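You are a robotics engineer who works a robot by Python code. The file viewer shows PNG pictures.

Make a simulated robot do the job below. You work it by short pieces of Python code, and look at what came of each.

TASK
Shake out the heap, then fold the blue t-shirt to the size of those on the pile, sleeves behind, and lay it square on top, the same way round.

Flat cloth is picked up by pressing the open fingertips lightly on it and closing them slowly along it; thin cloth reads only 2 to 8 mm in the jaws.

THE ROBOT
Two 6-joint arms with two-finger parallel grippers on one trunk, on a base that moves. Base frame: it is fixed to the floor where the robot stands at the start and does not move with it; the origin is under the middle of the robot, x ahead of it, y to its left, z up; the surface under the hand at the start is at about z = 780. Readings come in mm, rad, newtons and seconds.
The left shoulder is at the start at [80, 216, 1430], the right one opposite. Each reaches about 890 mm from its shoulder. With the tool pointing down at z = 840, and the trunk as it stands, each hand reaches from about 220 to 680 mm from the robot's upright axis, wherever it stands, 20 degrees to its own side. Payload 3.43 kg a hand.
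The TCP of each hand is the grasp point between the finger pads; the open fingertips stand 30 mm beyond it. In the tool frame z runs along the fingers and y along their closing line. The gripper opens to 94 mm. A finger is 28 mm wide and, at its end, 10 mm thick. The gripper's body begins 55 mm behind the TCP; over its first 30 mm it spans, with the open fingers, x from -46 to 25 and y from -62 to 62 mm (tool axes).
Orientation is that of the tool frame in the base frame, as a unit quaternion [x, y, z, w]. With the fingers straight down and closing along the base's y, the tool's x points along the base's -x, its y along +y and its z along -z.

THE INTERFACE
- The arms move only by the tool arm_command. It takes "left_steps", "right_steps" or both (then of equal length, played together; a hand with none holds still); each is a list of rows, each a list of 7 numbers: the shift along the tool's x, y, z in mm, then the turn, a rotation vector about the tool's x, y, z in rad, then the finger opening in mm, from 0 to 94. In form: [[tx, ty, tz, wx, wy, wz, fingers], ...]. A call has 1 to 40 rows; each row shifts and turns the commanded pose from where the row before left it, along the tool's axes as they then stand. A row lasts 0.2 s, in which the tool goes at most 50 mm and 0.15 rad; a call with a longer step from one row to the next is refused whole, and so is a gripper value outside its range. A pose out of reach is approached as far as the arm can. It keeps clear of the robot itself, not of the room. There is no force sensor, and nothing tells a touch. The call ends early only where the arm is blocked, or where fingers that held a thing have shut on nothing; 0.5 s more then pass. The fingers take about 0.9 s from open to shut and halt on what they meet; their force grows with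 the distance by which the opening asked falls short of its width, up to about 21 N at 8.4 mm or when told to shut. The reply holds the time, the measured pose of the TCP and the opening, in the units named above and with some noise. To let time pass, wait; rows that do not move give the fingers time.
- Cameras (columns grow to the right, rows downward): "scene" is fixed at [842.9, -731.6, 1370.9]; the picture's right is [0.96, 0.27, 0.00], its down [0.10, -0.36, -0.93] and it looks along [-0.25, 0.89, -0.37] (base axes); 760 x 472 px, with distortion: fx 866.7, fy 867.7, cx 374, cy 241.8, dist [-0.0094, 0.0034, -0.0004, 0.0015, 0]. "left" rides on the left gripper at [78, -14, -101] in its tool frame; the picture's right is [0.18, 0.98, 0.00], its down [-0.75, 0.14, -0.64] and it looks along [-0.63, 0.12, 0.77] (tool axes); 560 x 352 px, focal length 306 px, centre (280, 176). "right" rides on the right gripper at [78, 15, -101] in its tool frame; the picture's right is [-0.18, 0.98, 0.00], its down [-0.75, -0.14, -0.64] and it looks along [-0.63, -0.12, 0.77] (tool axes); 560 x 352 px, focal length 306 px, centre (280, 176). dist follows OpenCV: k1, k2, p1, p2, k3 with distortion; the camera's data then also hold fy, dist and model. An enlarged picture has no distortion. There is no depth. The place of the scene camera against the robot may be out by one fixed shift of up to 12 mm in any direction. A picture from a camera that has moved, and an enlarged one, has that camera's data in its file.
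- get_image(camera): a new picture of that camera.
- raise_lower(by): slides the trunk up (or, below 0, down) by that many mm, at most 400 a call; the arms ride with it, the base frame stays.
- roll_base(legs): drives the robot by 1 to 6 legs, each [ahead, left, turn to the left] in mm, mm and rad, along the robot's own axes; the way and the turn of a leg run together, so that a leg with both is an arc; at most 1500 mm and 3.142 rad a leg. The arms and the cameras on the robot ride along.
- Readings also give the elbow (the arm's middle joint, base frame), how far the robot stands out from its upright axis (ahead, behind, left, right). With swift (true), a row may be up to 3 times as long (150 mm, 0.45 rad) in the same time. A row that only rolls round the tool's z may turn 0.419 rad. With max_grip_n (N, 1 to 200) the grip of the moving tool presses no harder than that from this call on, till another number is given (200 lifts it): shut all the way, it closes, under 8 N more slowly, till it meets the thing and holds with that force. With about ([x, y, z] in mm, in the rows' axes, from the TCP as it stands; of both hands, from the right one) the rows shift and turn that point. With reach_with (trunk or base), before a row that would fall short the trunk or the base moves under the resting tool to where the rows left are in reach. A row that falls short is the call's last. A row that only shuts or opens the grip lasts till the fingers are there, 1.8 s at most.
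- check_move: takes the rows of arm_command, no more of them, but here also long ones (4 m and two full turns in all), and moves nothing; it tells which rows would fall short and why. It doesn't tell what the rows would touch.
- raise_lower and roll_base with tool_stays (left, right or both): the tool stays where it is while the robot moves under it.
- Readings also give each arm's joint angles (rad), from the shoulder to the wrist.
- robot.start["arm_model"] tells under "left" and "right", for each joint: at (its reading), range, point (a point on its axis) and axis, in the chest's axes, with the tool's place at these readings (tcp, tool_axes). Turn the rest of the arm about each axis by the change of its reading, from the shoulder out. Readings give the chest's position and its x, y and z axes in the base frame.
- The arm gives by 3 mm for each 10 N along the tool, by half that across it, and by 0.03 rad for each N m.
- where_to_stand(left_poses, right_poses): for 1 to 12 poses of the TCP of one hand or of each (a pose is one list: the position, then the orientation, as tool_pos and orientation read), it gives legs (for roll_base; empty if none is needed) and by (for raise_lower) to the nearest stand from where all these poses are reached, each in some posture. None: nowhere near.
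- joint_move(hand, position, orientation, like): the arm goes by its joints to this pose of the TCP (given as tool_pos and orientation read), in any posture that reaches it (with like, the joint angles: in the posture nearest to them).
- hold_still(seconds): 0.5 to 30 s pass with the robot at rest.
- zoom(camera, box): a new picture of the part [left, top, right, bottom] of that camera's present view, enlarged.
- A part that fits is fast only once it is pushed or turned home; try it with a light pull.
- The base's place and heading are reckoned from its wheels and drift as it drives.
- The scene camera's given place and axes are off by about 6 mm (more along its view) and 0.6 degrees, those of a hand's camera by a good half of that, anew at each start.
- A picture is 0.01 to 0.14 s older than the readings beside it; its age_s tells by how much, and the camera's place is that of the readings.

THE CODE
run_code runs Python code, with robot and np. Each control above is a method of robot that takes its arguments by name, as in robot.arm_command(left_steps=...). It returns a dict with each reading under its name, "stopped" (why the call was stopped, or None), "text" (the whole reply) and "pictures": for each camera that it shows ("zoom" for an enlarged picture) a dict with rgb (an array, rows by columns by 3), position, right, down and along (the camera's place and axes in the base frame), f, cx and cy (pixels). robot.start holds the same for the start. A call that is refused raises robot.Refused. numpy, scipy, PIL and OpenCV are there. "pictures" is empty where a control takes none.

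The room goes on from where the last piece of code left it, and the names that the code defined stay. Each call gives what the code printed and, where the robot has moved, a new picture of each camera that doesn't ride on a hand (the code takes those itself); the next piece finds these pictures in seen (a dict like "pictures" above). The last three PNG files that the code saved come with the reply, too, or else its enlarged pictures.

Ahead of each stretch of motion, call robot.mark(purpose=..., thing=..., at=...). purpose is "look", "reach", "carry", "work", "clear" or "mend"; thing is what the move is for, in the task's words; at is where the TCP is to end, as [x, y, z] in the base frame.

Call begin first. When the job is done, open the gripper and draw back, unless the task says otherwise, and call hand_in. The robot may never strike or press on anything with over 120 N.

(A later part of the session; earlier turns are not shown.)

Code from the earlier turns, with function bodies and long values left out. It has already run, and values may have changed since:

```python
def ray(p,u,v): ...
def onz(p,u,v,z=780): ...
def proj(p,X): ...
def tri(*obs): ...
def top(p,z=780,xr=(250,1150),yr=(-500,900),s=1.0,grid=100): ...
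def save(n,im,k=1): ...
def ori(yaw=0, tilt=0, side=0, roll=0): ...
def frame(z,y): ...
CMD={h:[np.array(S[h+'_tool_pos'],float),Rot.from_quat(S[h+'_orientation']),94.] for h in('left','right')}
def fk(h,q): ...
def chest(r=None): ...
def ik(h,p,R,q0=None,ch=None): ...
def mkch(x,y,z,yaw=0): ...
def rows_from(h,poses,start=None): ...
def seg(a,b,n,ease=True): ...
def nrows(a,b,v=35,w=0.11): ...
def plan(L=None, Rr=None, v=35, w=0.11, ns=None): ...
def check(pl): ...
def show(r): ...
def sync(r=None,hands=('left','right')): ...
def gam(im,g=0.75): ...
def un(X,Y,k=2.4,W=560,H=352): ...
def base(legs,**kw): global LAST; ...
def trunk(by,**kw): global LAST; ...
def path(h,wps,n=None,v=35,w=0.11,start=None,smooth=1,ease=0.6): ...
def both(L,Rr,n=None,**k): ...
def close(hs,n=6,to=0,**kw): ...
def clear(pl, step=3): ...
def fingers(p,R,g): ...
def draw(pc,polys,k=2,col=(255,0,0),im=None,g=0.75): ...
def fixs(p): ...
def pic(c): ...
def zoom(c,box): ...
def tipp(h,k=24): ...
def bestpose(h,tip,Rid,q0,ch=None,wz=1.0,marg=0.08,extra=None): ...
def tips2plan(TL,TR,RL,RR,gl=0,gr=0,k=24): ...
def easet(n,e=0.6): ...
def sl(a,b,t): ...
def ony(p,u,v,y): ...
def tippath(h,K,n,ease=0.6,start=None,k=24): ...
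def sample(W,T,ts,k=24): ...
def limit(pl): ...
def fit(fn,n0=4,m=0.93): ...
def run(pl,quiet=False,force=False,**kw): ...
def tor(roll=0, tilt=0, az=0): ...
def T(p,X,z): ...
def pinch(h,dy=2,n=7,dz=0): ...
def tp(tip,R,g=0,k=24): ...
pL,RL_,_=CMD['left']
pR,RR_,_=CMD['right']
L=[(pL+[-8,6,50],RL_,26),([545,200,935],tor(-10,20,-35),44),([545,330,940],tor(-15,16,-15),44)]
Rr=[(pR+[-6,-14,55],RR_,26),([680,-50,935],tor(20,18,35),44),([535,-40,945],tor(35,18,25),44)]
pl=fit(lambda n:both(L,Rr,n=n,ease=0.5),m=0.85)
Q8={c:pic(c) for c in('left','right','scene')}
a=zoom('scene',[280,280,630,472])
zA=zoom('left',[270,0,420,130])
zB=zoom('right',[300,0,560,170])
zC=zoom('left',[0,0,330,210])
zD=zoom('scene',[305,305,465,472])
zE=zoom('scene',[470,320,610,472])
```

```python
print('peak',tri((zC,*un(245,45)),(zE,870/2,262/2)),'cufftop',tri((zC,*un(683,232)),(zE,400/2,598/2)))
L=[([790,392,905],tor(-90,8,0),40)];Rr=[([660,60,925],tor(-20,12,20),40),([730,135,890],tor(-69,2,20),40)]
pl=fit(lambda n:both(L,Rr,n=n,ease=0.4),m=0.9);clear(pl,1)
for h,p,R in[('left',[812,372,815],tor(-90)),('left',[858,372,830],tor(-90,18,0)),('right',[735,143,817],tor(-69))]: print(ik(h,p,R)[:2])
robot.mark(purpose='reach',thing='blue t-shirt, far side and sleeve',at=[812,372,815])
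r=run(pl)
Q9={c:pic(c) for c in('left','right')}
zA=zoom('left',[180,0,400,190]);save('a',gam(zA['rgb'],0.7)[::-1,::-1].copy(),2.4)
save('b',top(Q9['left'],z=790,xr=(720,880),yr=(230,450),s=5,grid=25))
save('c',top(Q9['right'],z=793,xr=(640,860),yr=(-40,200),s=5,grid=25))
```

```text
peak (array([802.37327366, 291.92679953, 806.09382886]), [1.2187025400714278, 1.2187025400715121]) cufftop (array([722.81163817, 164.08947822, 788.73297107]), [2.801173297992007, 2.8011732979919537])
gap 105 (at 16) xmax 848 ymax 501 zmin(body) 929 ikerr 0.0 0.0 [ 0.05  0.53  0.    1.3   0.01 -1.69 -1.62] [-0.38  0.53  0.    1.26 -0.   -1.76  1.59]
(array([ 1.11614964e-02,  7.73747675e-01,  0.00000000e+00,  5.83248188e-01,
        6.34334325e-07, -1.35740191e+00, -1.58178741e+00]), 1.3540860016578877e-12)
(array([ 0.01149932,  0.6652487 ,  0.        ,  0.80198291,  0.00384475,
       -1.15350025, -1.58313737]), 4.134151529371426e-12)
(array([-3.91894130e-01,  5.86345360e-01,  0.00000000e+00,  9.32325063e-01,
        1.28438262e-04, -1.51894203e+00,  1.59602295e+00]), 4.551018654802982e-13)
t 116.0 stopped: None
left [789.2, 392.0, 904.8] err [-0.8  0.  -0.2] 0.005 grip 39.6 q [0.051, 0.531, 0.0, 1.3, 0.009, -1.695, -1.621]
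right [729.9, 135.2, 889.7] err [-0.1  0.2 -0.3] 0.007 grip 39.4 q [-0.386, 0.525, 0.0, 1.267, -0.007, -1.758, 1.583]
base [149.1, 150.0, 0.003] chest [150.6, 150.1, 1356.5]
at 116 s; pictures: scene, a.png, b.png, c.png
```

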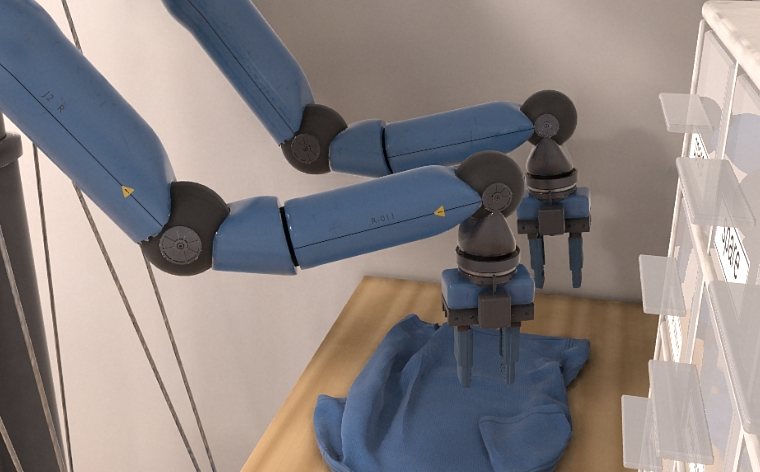

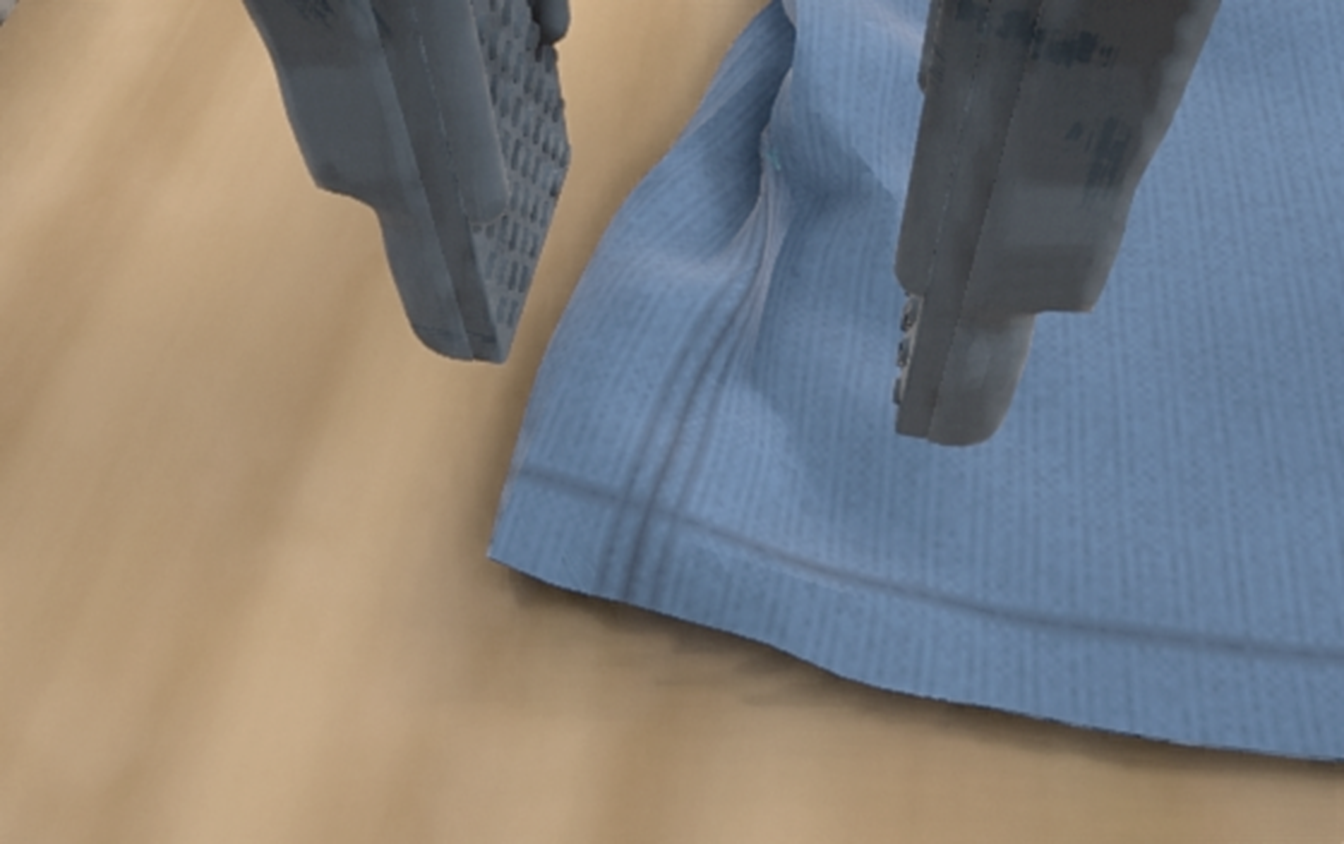

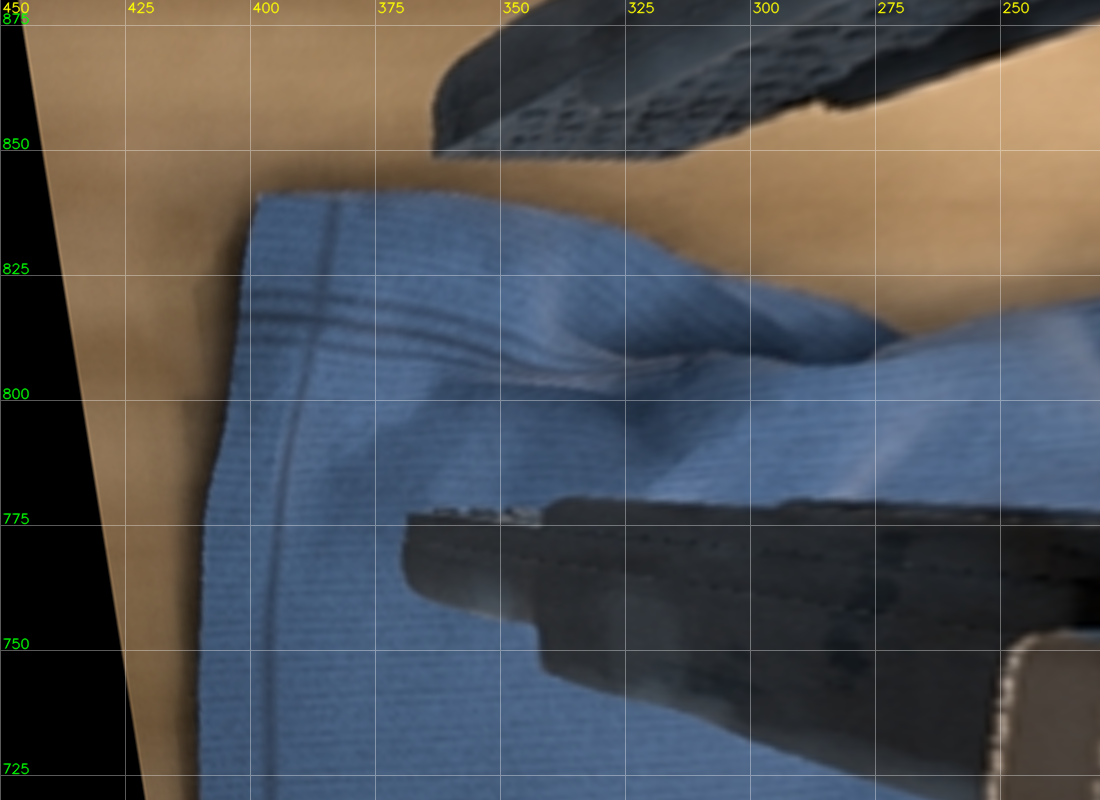

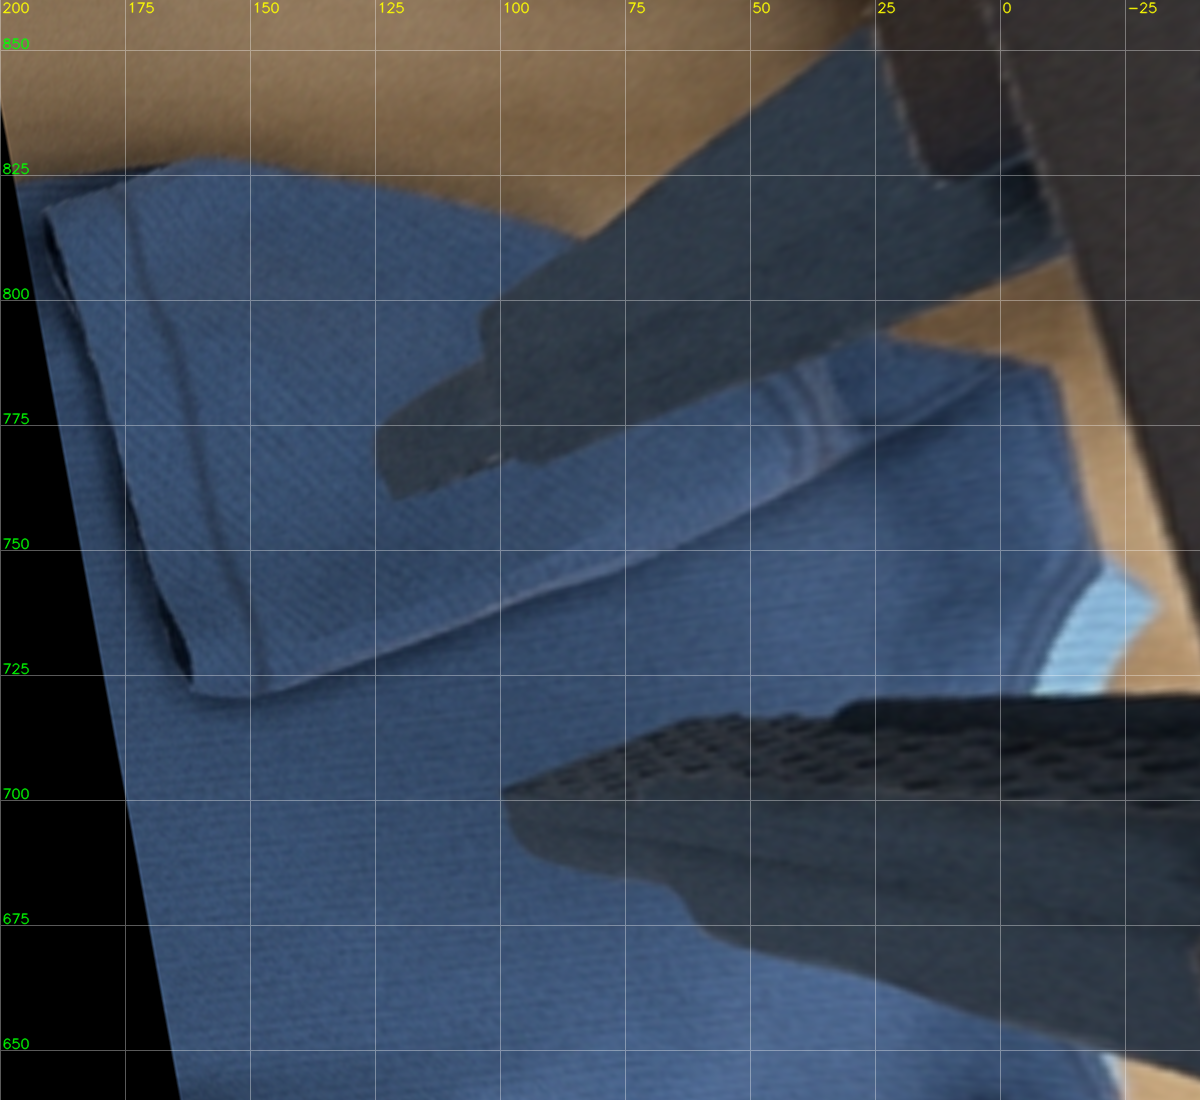

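```python
for n,a,b in[('seam@hem',(650,503),(940,117)),('ridge',(765,215),(890,225)),('corner',(490,553),(1065,120))]:
    X,e=tri((zA,*un(*a)),(zE,b[0]/2,b[1]/2));print(n,X.round(0),round(e[0],1))
Rl=tor(-93);Rr_=tor(-70)
pl=both([([807,354,850],tor(-93,1,0),36),([807,352,816.5],Rl,36)],[([733,138,848],Rr_,42),([733,138,816.3],Rr_,42)],n=6)
robot.mark(purpose='reach',thing='blue t-shirt, far side and sleeve',at=[807,352,816])
r=run(pl)
r=run({'left':pinch('left',dy=0.7),'right':pinch('right',dy=3)})
a=zoom('left',[170,40,400,220]);save('a',gam(a['rgb'],0.7)[::-1,::-1].copy(),2)
a=zoom('right',[170,40,400,220]);save('b',gam(a['rgb'],0.7)[::-1,::-1].copy(),2)
```

```text
seam@hem [814. 387. 794.] 1.7
ridge [805. 331. 796.] 0.2
corner [840. 398. 792.] 0.6
t 118.3 stopped: None
left [806.1, 351.9, 816.1] err [-0.9 -0.1 -0.4] 0.011 grip 35.6 q [-0.023, 0.738, 0.0, 0.658, 0.002, -1.403, -1.597]
right [733.0, 137.2, 816.6] err [ 0.  -0.8  0.3] 0.007 grip 42.5 q [-0.386, 0.569, 0.0, 0.962, -0.005, -1.534, 1.604]
base [149.0, 150.0, 0.003] chest [150.6, 149.9, 1356.5]
t 122.1 stopped: None
left [806.4, 351.9, 816.0] err [-1.3 -0.1 -0.5] 0.005 grip 2.2 q [-0.024, 0.731, 0.0, 0.668, -0.002, -1.401, -1.595]
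right [735.6, 137.8, 816.5] err [-0.2 -1.2  0.2] 0.007 grip 2.5 q [-0.384, 0.581, 0.0, 0.941, -0.005, -1.525, 1.604]
base [149.0, 150.0, 0.003] chest [150.4, 149.9, 1356.5]
at 123 s; pictures: scene, a.png, b.png
```

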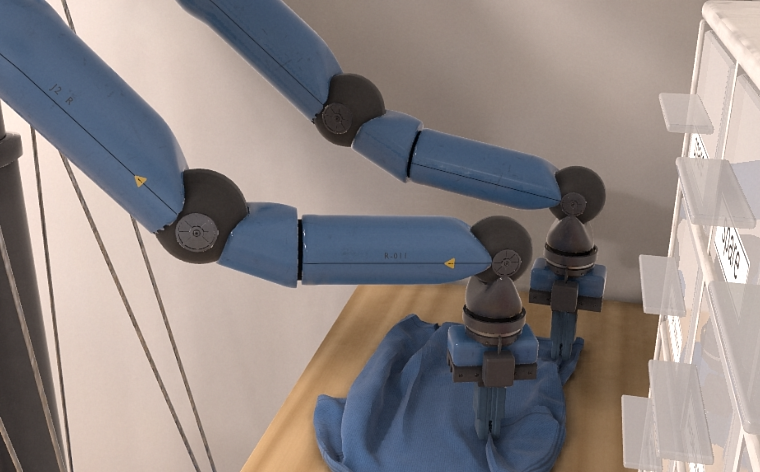

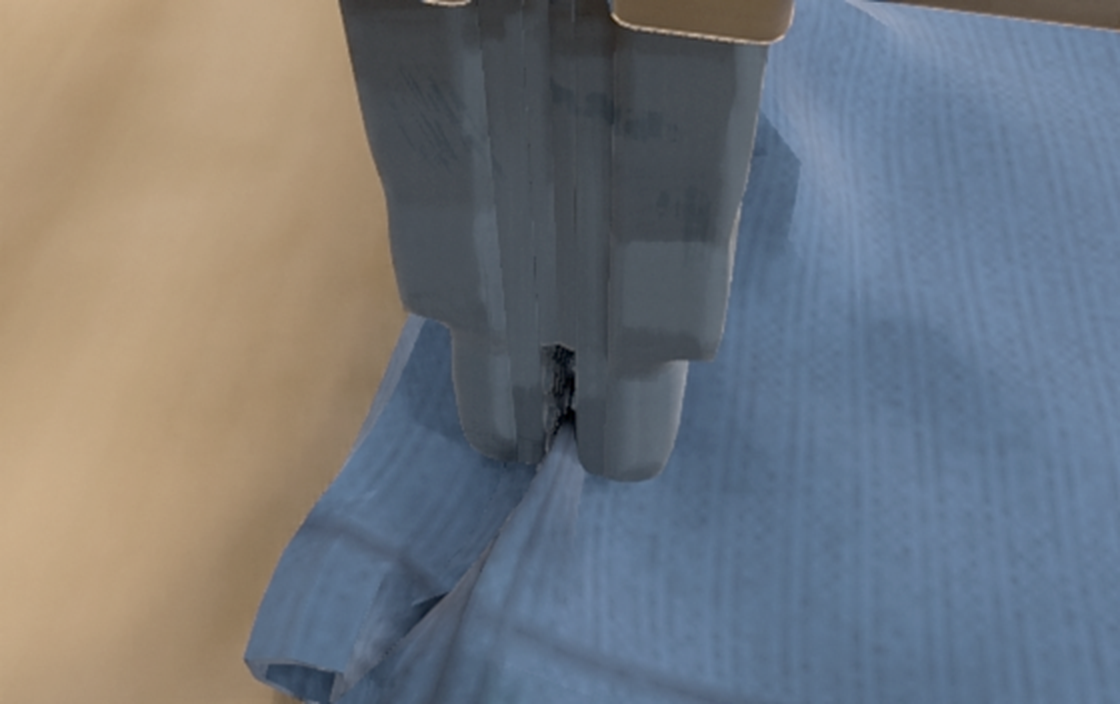

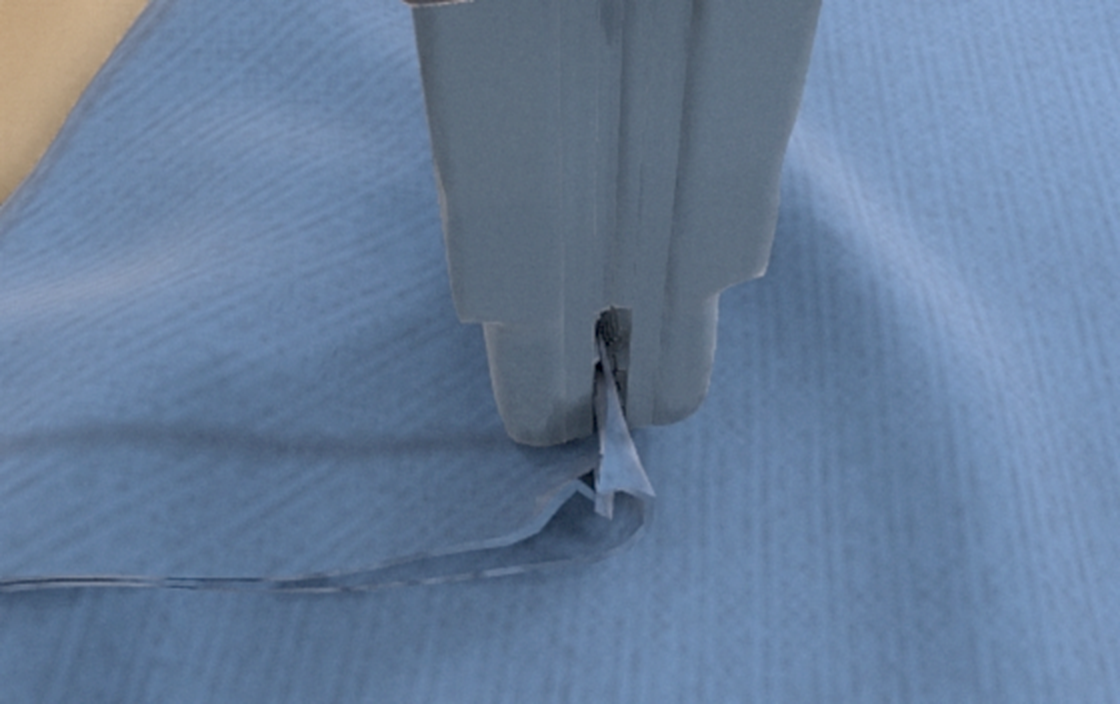

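```python
KL=[tp([825,352,805],tor(-93,6,0)),tp([868,352,803],tor(-93,17,0))]
KR=[tp([745,134,825],tor(-68,0,0)),tp([785,122,868],tor(-62,0,0))]
WL,WR=tippath('left',KL,0),tippath('right',KR,0)
ts=easet(8,0.5);T_=[0,.35,1]
pl={'left':sample(WL,T_,ts),'right':sample(WR,T_,ts)}
clear(pl,2)
robot.mark(purpose='work',thing='blue t-shirt: smooth and fold the far side in',at=list(pl['left'][-1][0].round(0)))
r=run(pl)
a=zoom('scene',[290,280,640,472]);save('a',gam(a['rgb'],0.7),2)
b=pic('left');save('b',gam(b['rgb'],0.7)[::-1,::-1].copy(),2)
c=pic('right');save('c',gam(c['rgb'],0.7)[::-1,::-1].copy(),2)
```

```text
gap 78 (at 0) xmax 906 ymax 462 zmin(body) 852 ikerr 0.0 0.0 [-0.02  0.7   0.    0.73 -0.01 -1.13 -1.6 ] [-0.33  0.72  0.    0.93 -0.   -1.65  1.41]
t 125.2 stopped: None
left [859.4, 352.0, 825.2] err [-1.6  0.  -0.8] 0.009 grip 2.2 q [-0.024, 0.696, 0.0, 0.737, -0.01, -1.143, -1.59]
right [785.4, 121.6, 892.2] err [ 0.4 -0.4  0.2] 0.007 grip 2.5 q [-0.326, 0.721, 0.0, 0.93, -0.002, -1.656, 1.405]
base [149.1, 150.0, 0.003] chest [150.6, 150.1, 1356.5]
at 125 s; pictures: scene, a.png, b.png, c.png
```

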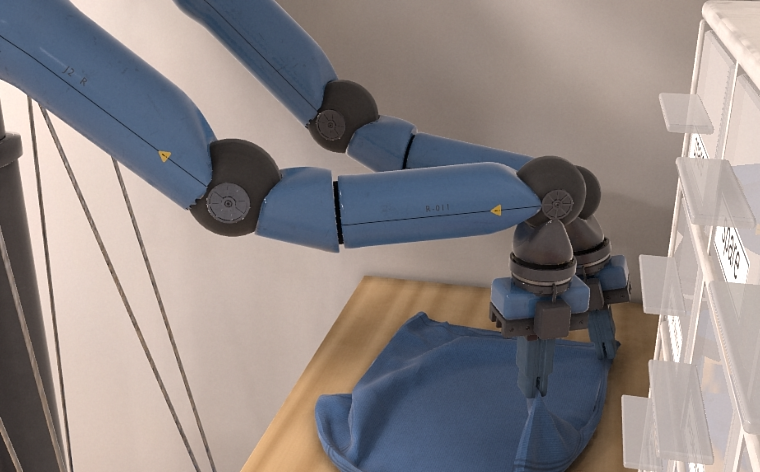

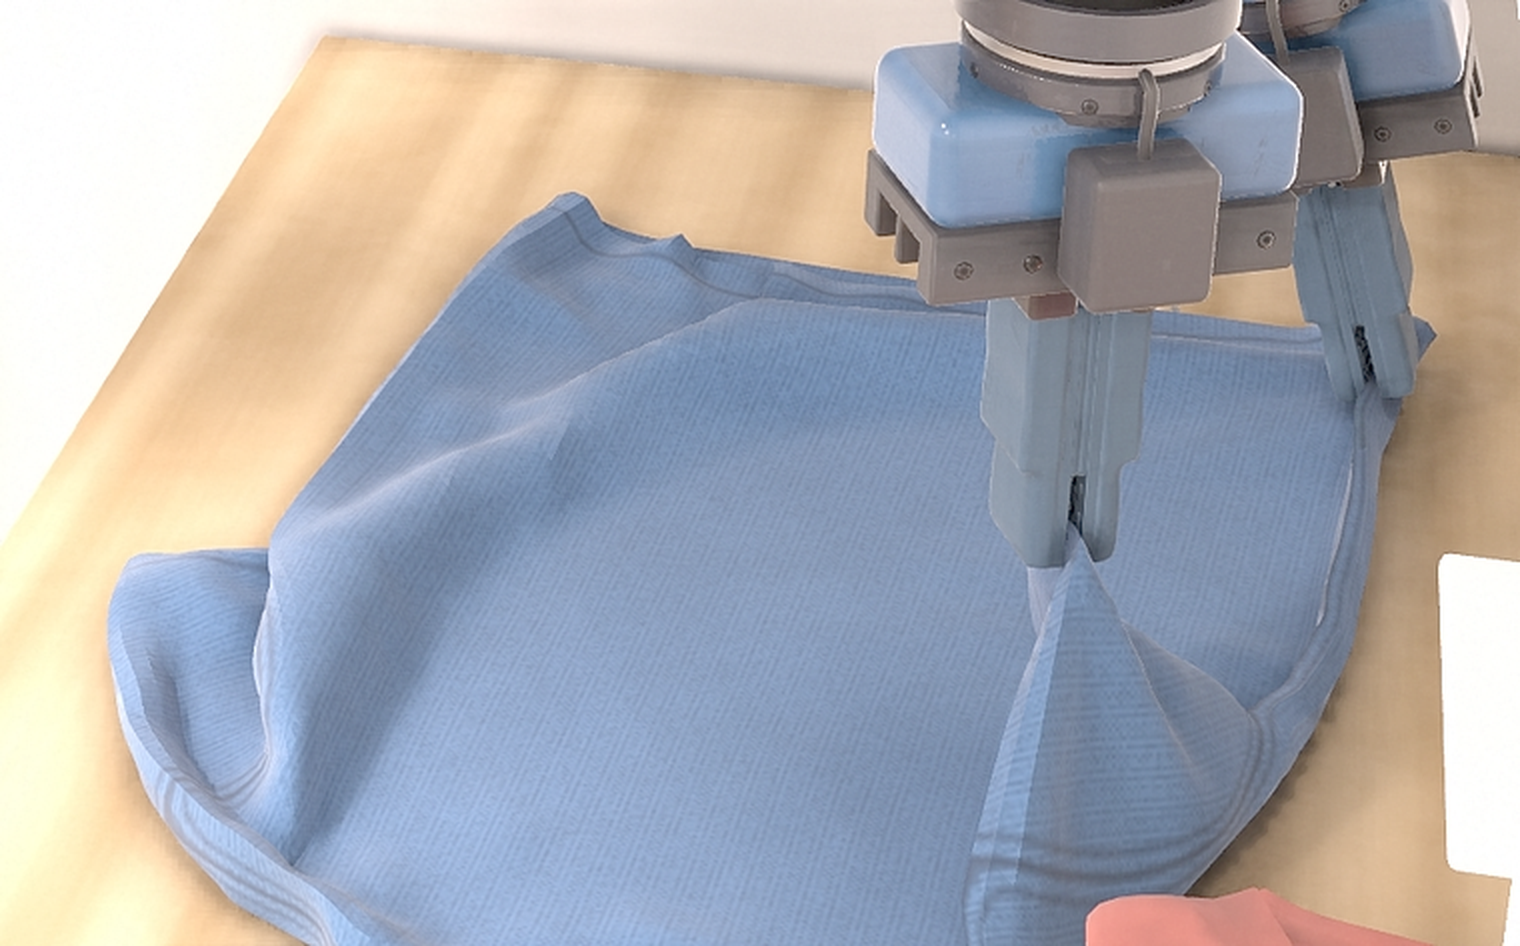

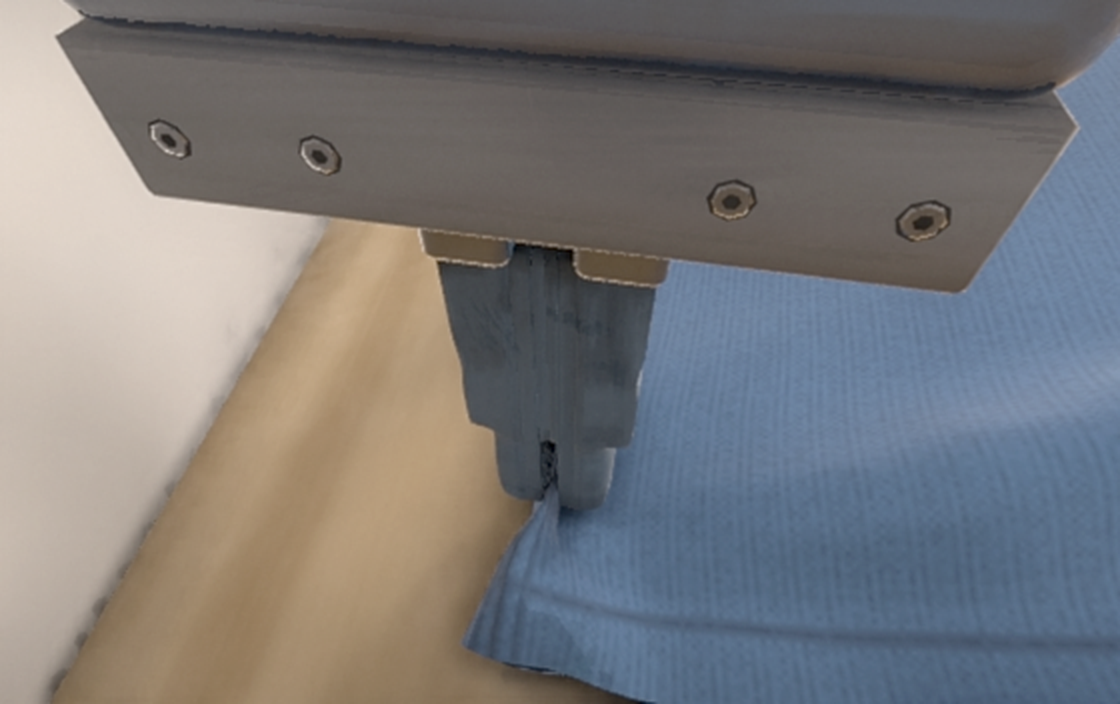

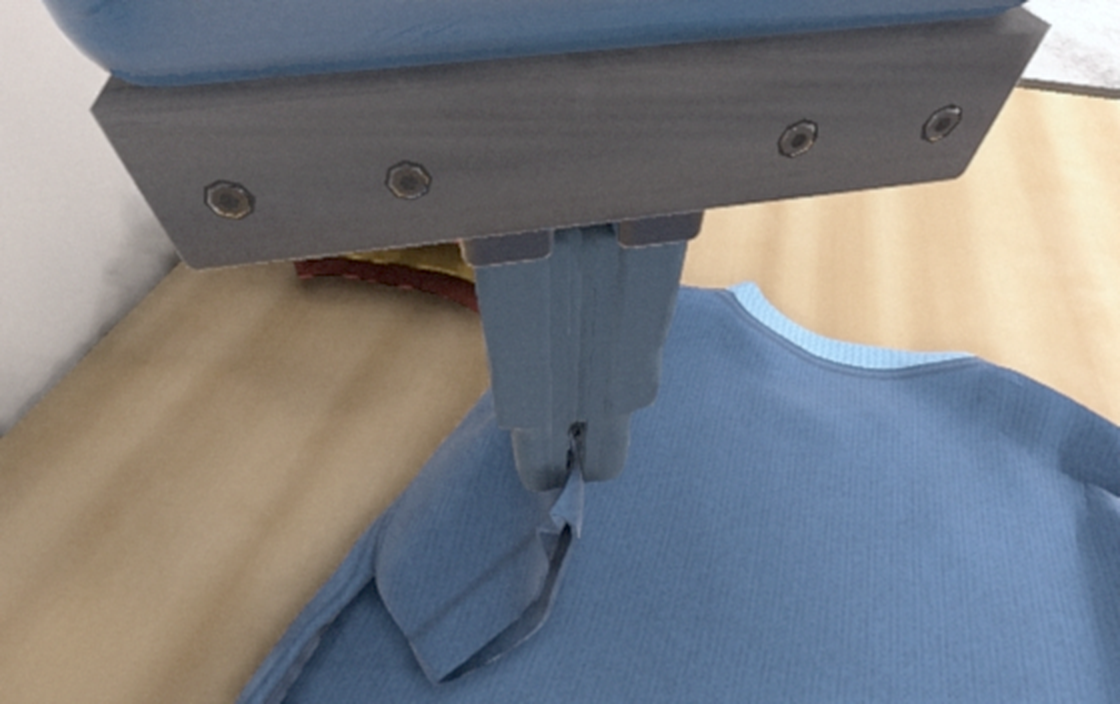

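```python
print('neck tips',onz(c,*un(750,283,2),785).round(0),onz(c,*un(975,355,2),785).round(0))
print('hem far corner',onz(b,*un(463,648,2),795).round(0),'near',[onz(a,565/2,195/2,z).round(0) for z in(790,800)])
save('a',top(a,z=788,xr=(480,920),yr=(-40,460),s=2.4,grid=50))
save('b',top(c,z=786,xr=(540,920),yr=(-100,260),s=2.6,grid=50))
```

```text
neck tips [736. -40. 785.] [636. -24. 785.]
hem far corner [882. 400. 795.] near [array([589., 419., 790.]), array([594., 400., 800.])]
at 125 s; pictures: a.png, b.png
```

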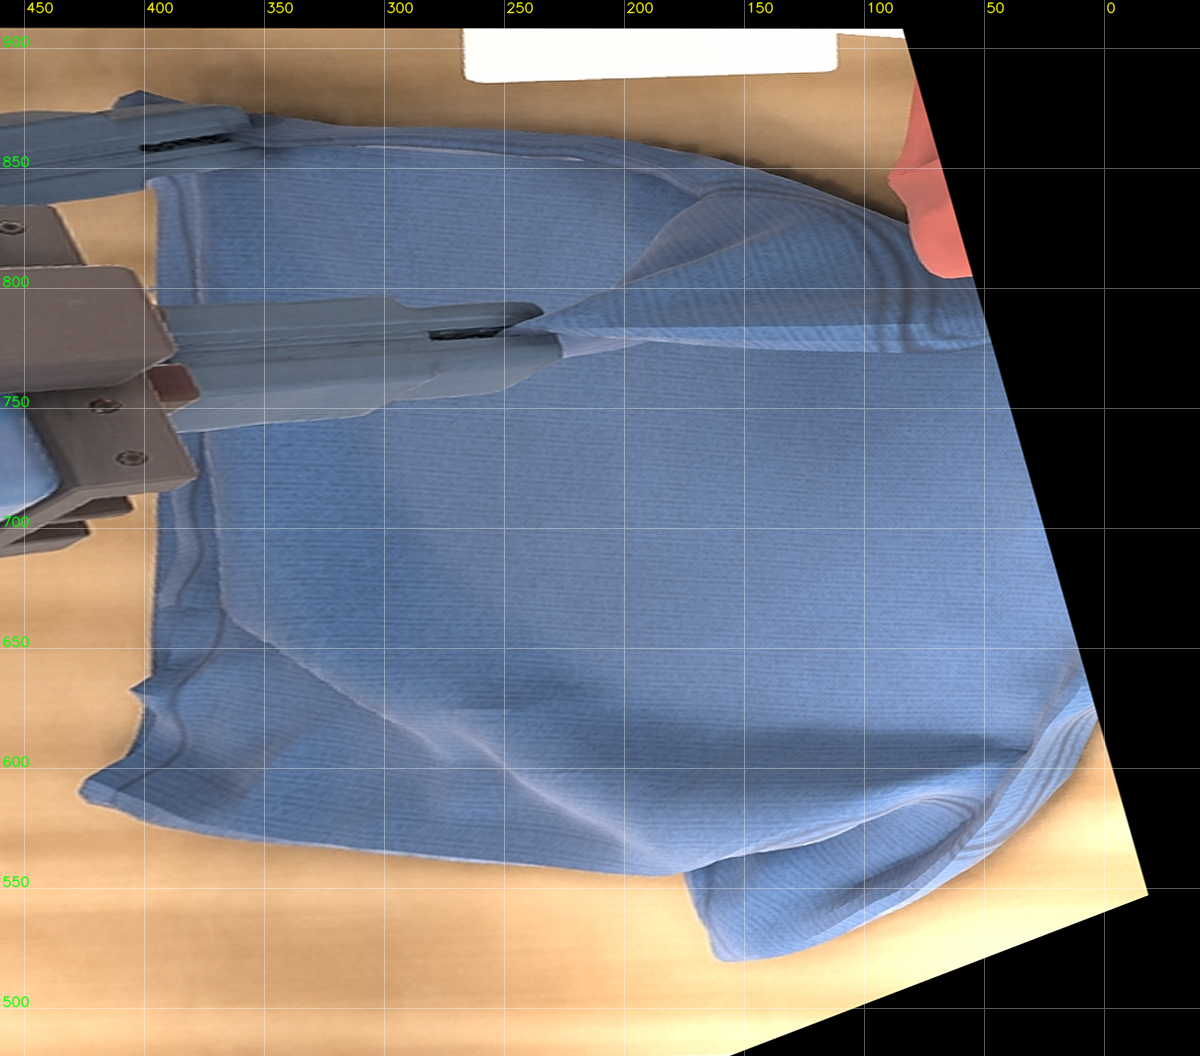

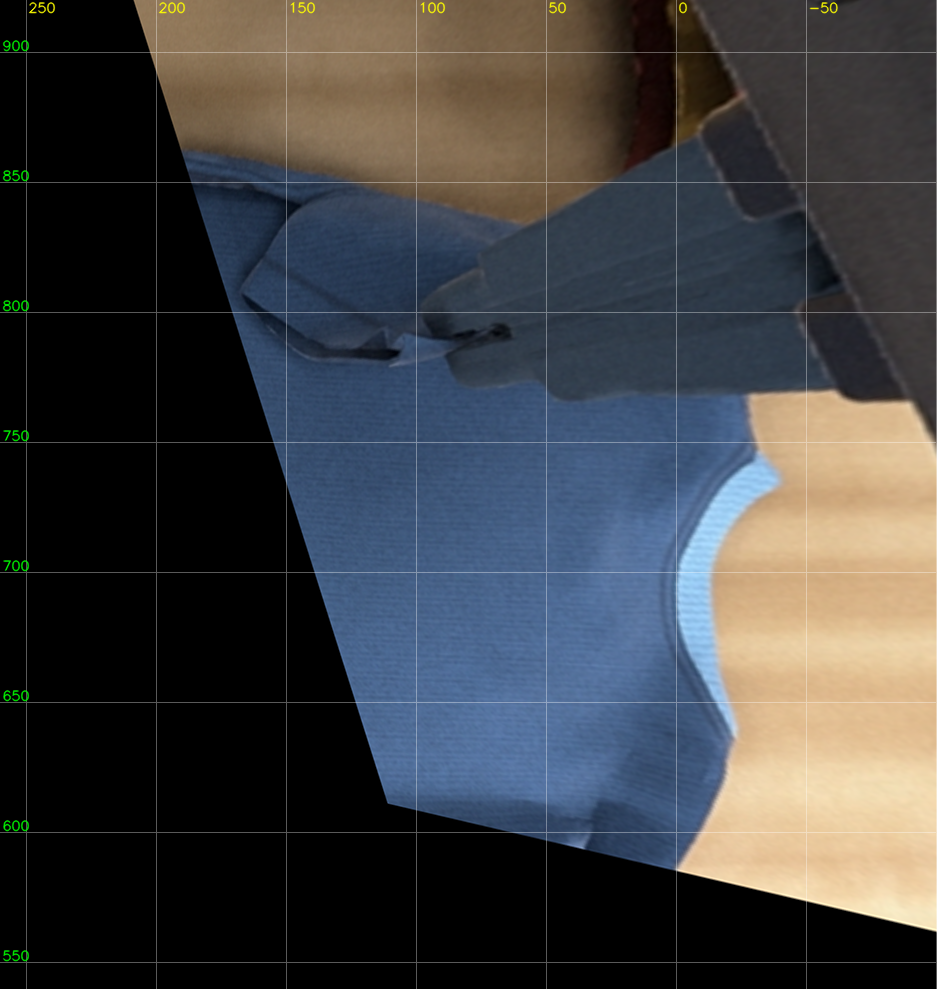

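```python
KL=[tp([850,354,836],tor(-93,18,0)),tp([810,357,850],tor(-94,22,0)),tp([768,360,832],tor(-94,30,0)),tp([742,362,799],tor(-94,36,-4))]
KR=[tp([755,112,868],tor(-56,6,45)),tp([715,98,858],tor(-48,14,48)),tp([675,84,832],tor(-41,24,50)),tp([651,75,801],tor(-37,30,52))]
WL,WR=tippath('left',KL,0),tippath('right',KR,0)
ts=easet(14,0.5)*4;T_=[0,1,2,3,4]
pl={'left':sample(WL,T_,ts),'right':sample(WR,T_,ts)}
clear(pl,2)
robot.mark(purpose='work',thing='blue t-shirt: fold the far side and sleeve behind',at=list(pl['left'][-1][0].round(0)))
r=run(pl)
a=zoom('scene',[290,280,640,472]);save('a',gam(a['rgb'],0.7),2)
b=pic('left');save('b',gam(b['rgb'],0.7)[::-1,::-1].copy(),2)
save('c',top(a,z=790,xr=(480,920),yr=(-40,460),s=2.4,grid=50))
```

```text
gap 85 (at 0) xmax 903 ymax 477 zmin(body) 823 ikerr 0.0 0.0 [ 0.02  0.06  0.    1.59  0.06 -1.02 -1.67] [-0.14 -0.01  0.    1.71  0.36 -1.33  0.77]
t 128.6 stopped: None
left [725.5, 362.6, 818.5] err [-2.4 -0.4  0.1] 0.006 grip 2.2 q [0.016, 0.054, 0.0, 1.597, 0.059, -1.03, -1.672]
right [643.3, 64.4, 822.2] err [-0.3 -1.1  0.4] 0.005 grip 2.5 q [-0.14, -0.007, 0.0, 1.712, 0.365, -1.332, 0.763]
base [149.0, 150.0, 0.003] chest [150.2, 150.0, 1356.5]
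at 129 s; pictures: scene, a.png, b.png, c.png
```

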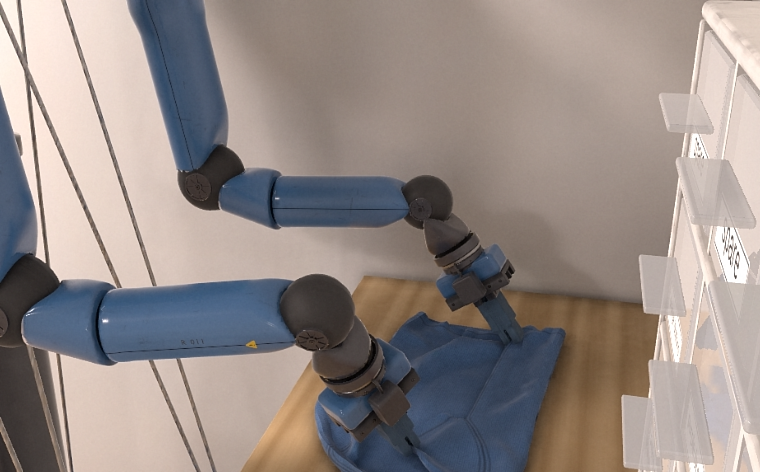

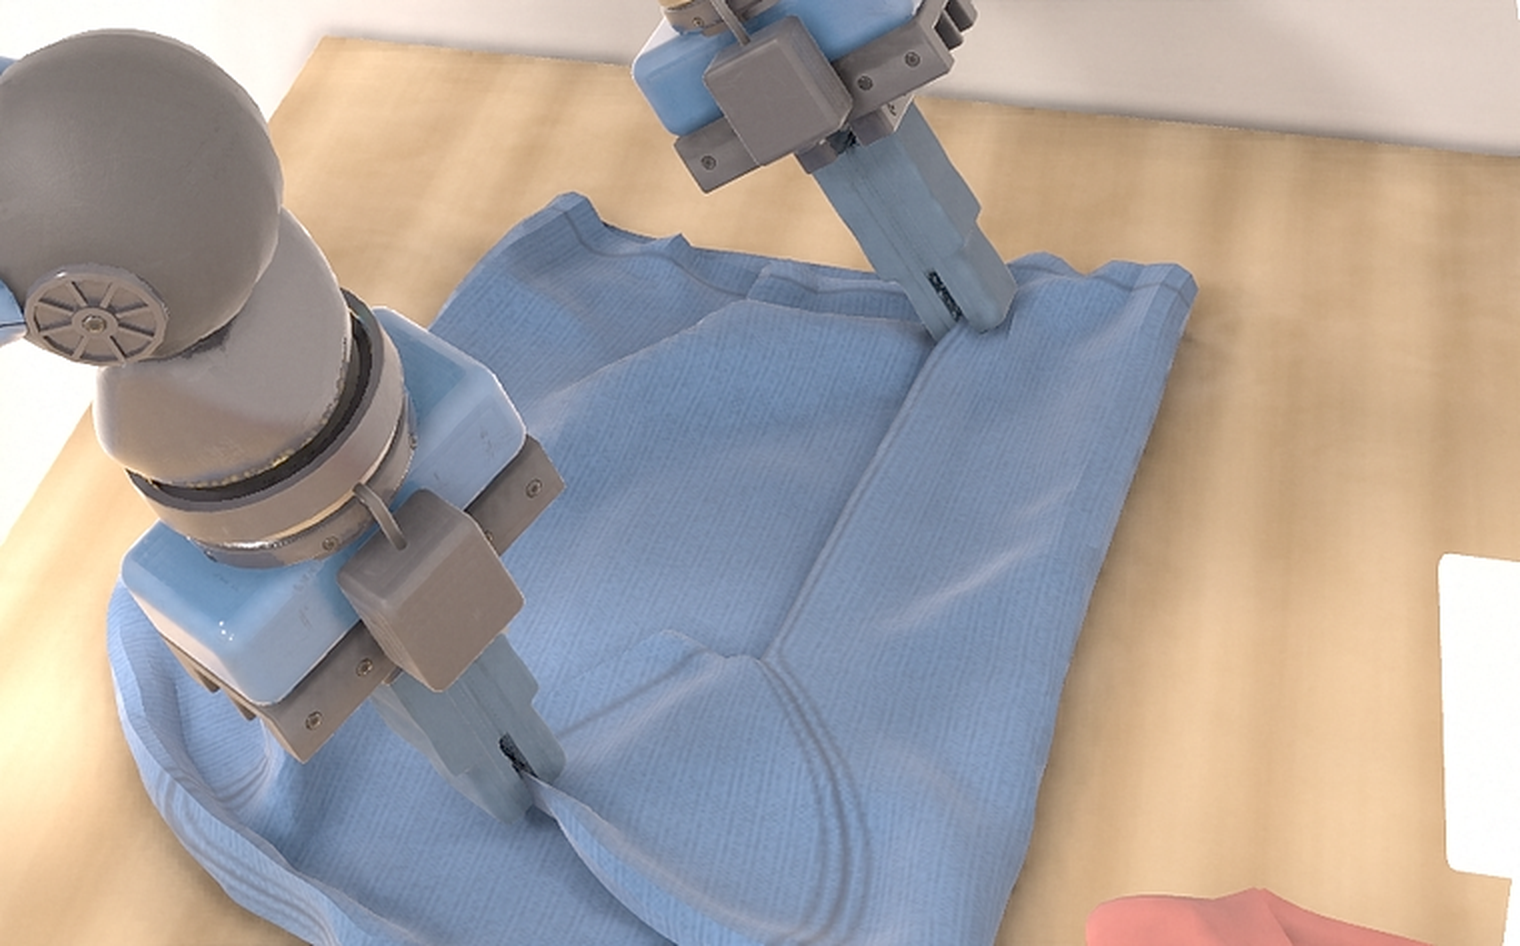

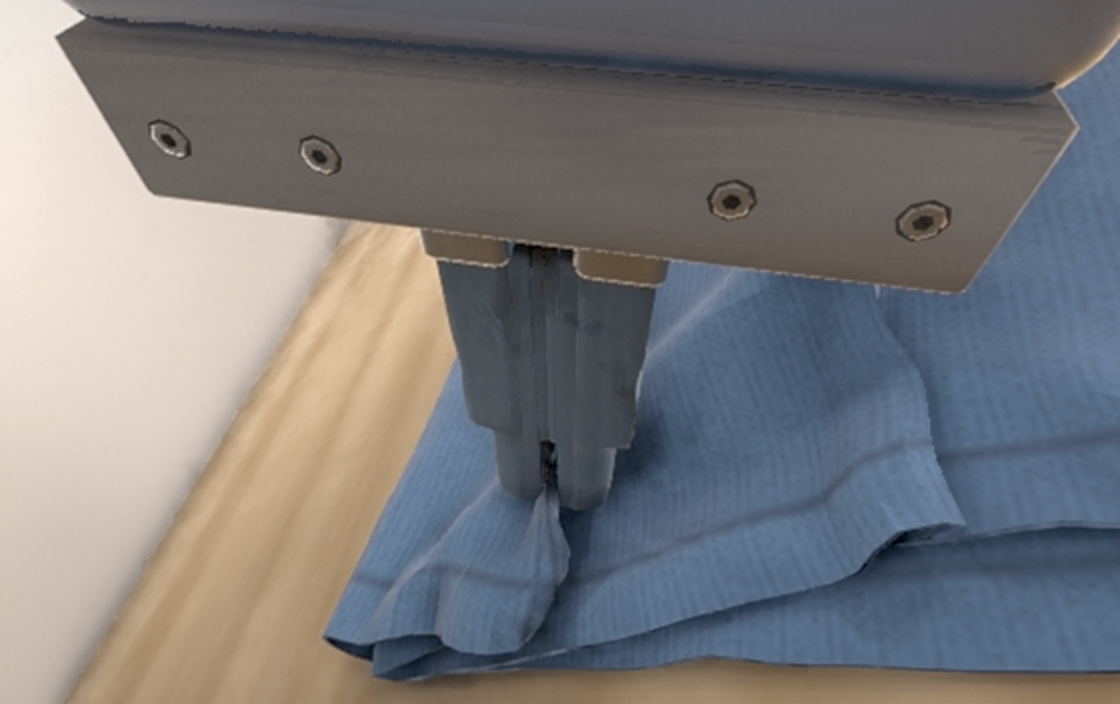

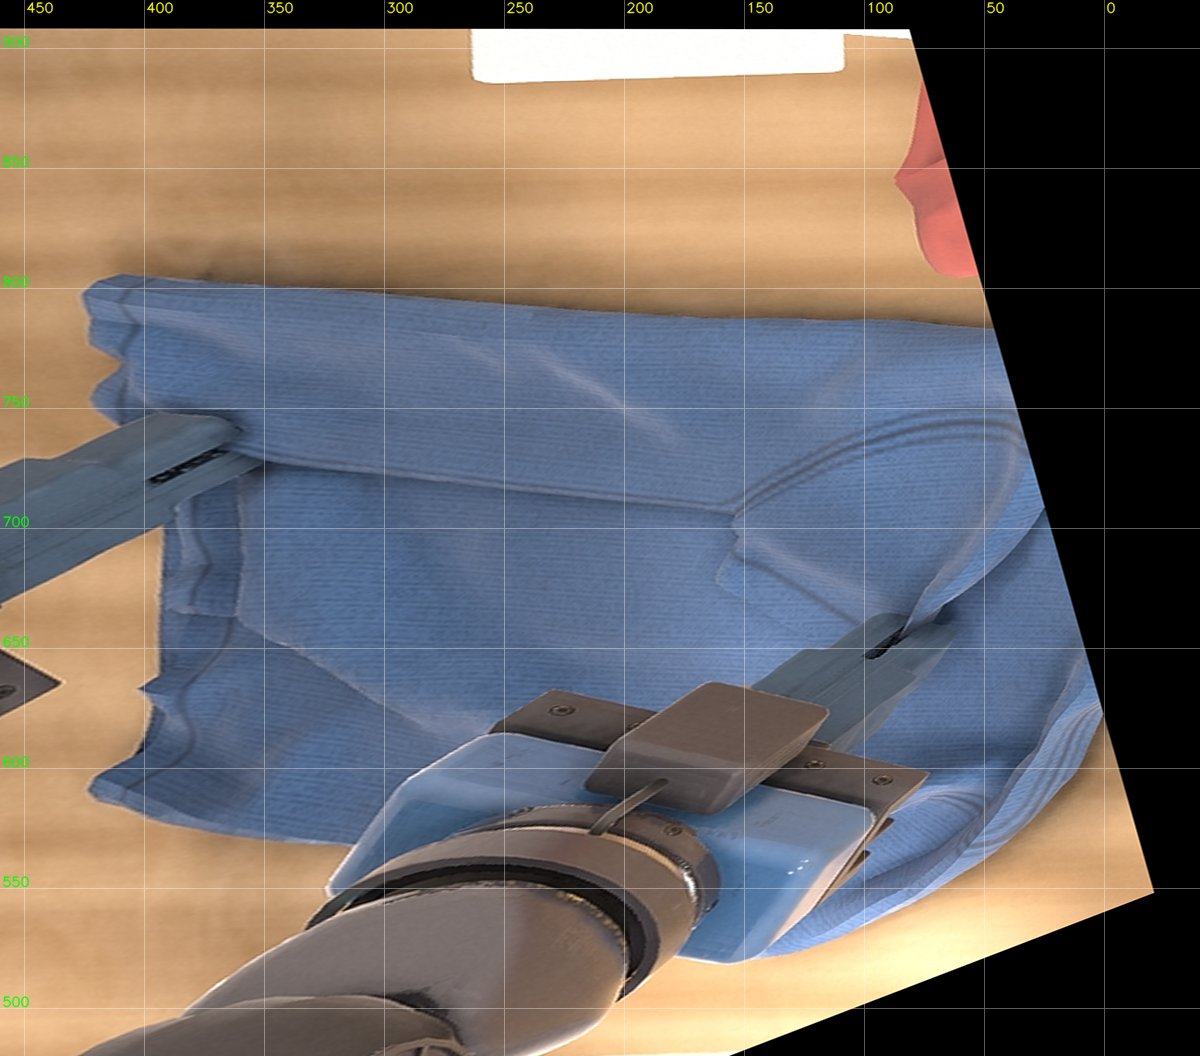

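```python
pL,RL_,_=CMD['left'];pR,RR_,_=CMD['right']
robot.mark(purpose='clear',thing='blue t-shirt',at=list((pL+[-25,0,45]).round(0)))
r=run({'left':[[pL+[0,0,3],RL_,16]],'right':[[pR+[0,0,3],RR_,16]]},quiet=True)
L=[(pL+[-24,0,32],RL_,20),([630,385,885],tor(-92,14,0),40),([572,392,880],tor(-90,4,0),44)]
Rr=[(pR+[-14,-18,36],RR_,20),([585,85,885],tor(-58,18,45),40),([535,135,878],tor(-80,5,30),44)]
pl=fit(lambda n:both(L,Rr,n=n,ease=0.5),m=0.8);clear(pl,1)
robot.mark(purpose='reach',thing='blue t-shirt, near side and sleeve',at=[572,375,814])
r=run(pl)
Q10={c:pic(c) for c in('left','right')}
z10=zoom('scene',[290,280,640,472]);save('a',gam(z10['rgb'],0.7),2)
zA=zoom('left',[180,0,400,190]);save('b',gam(zA['rgb'],0.7)[::-1,::-1].copy(),2)
save('c',np.hstack([top(Q10['left'],z=792,xr=(480,680),yr=(290,440),s=4.5,grid=25),top(Q10['right'],z=792,xr=(480,680),yr=(0,190),s=4.5,grid=25)]))
```

```text
gap 97 (at 10) xmax 756 ymax 501 zmin(body) 835 ikerr 0.0 0.0 [ 0.08 -0.04  0.    2.02  0.01 -1.91 -1.65] [-0.59  0.01  0.    1.96 -0.01 -1.88  1.98]
t 132.4 stopped: None
left [570.5, 391.3, 880.4] err [-1.5 -0.7  0.4] 0.003 grip 45.2 q [0.077, -0.044, 0.0, 2.025, 0.002, -1.911, -1.648]
right [534.7, 134.4, 878.3] err [-0.3 -0.6  0.3] 0.01 grip 43.4 q [-0.588, 0.009, 0.0, 1.958, -0.014, -1.885, 1.977]
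base [149.0, 150.0, 0.003] chest [150.4, 149.9, 1356.5]
at 132 s; pictures: scene, a.png, b.png, c.png
```

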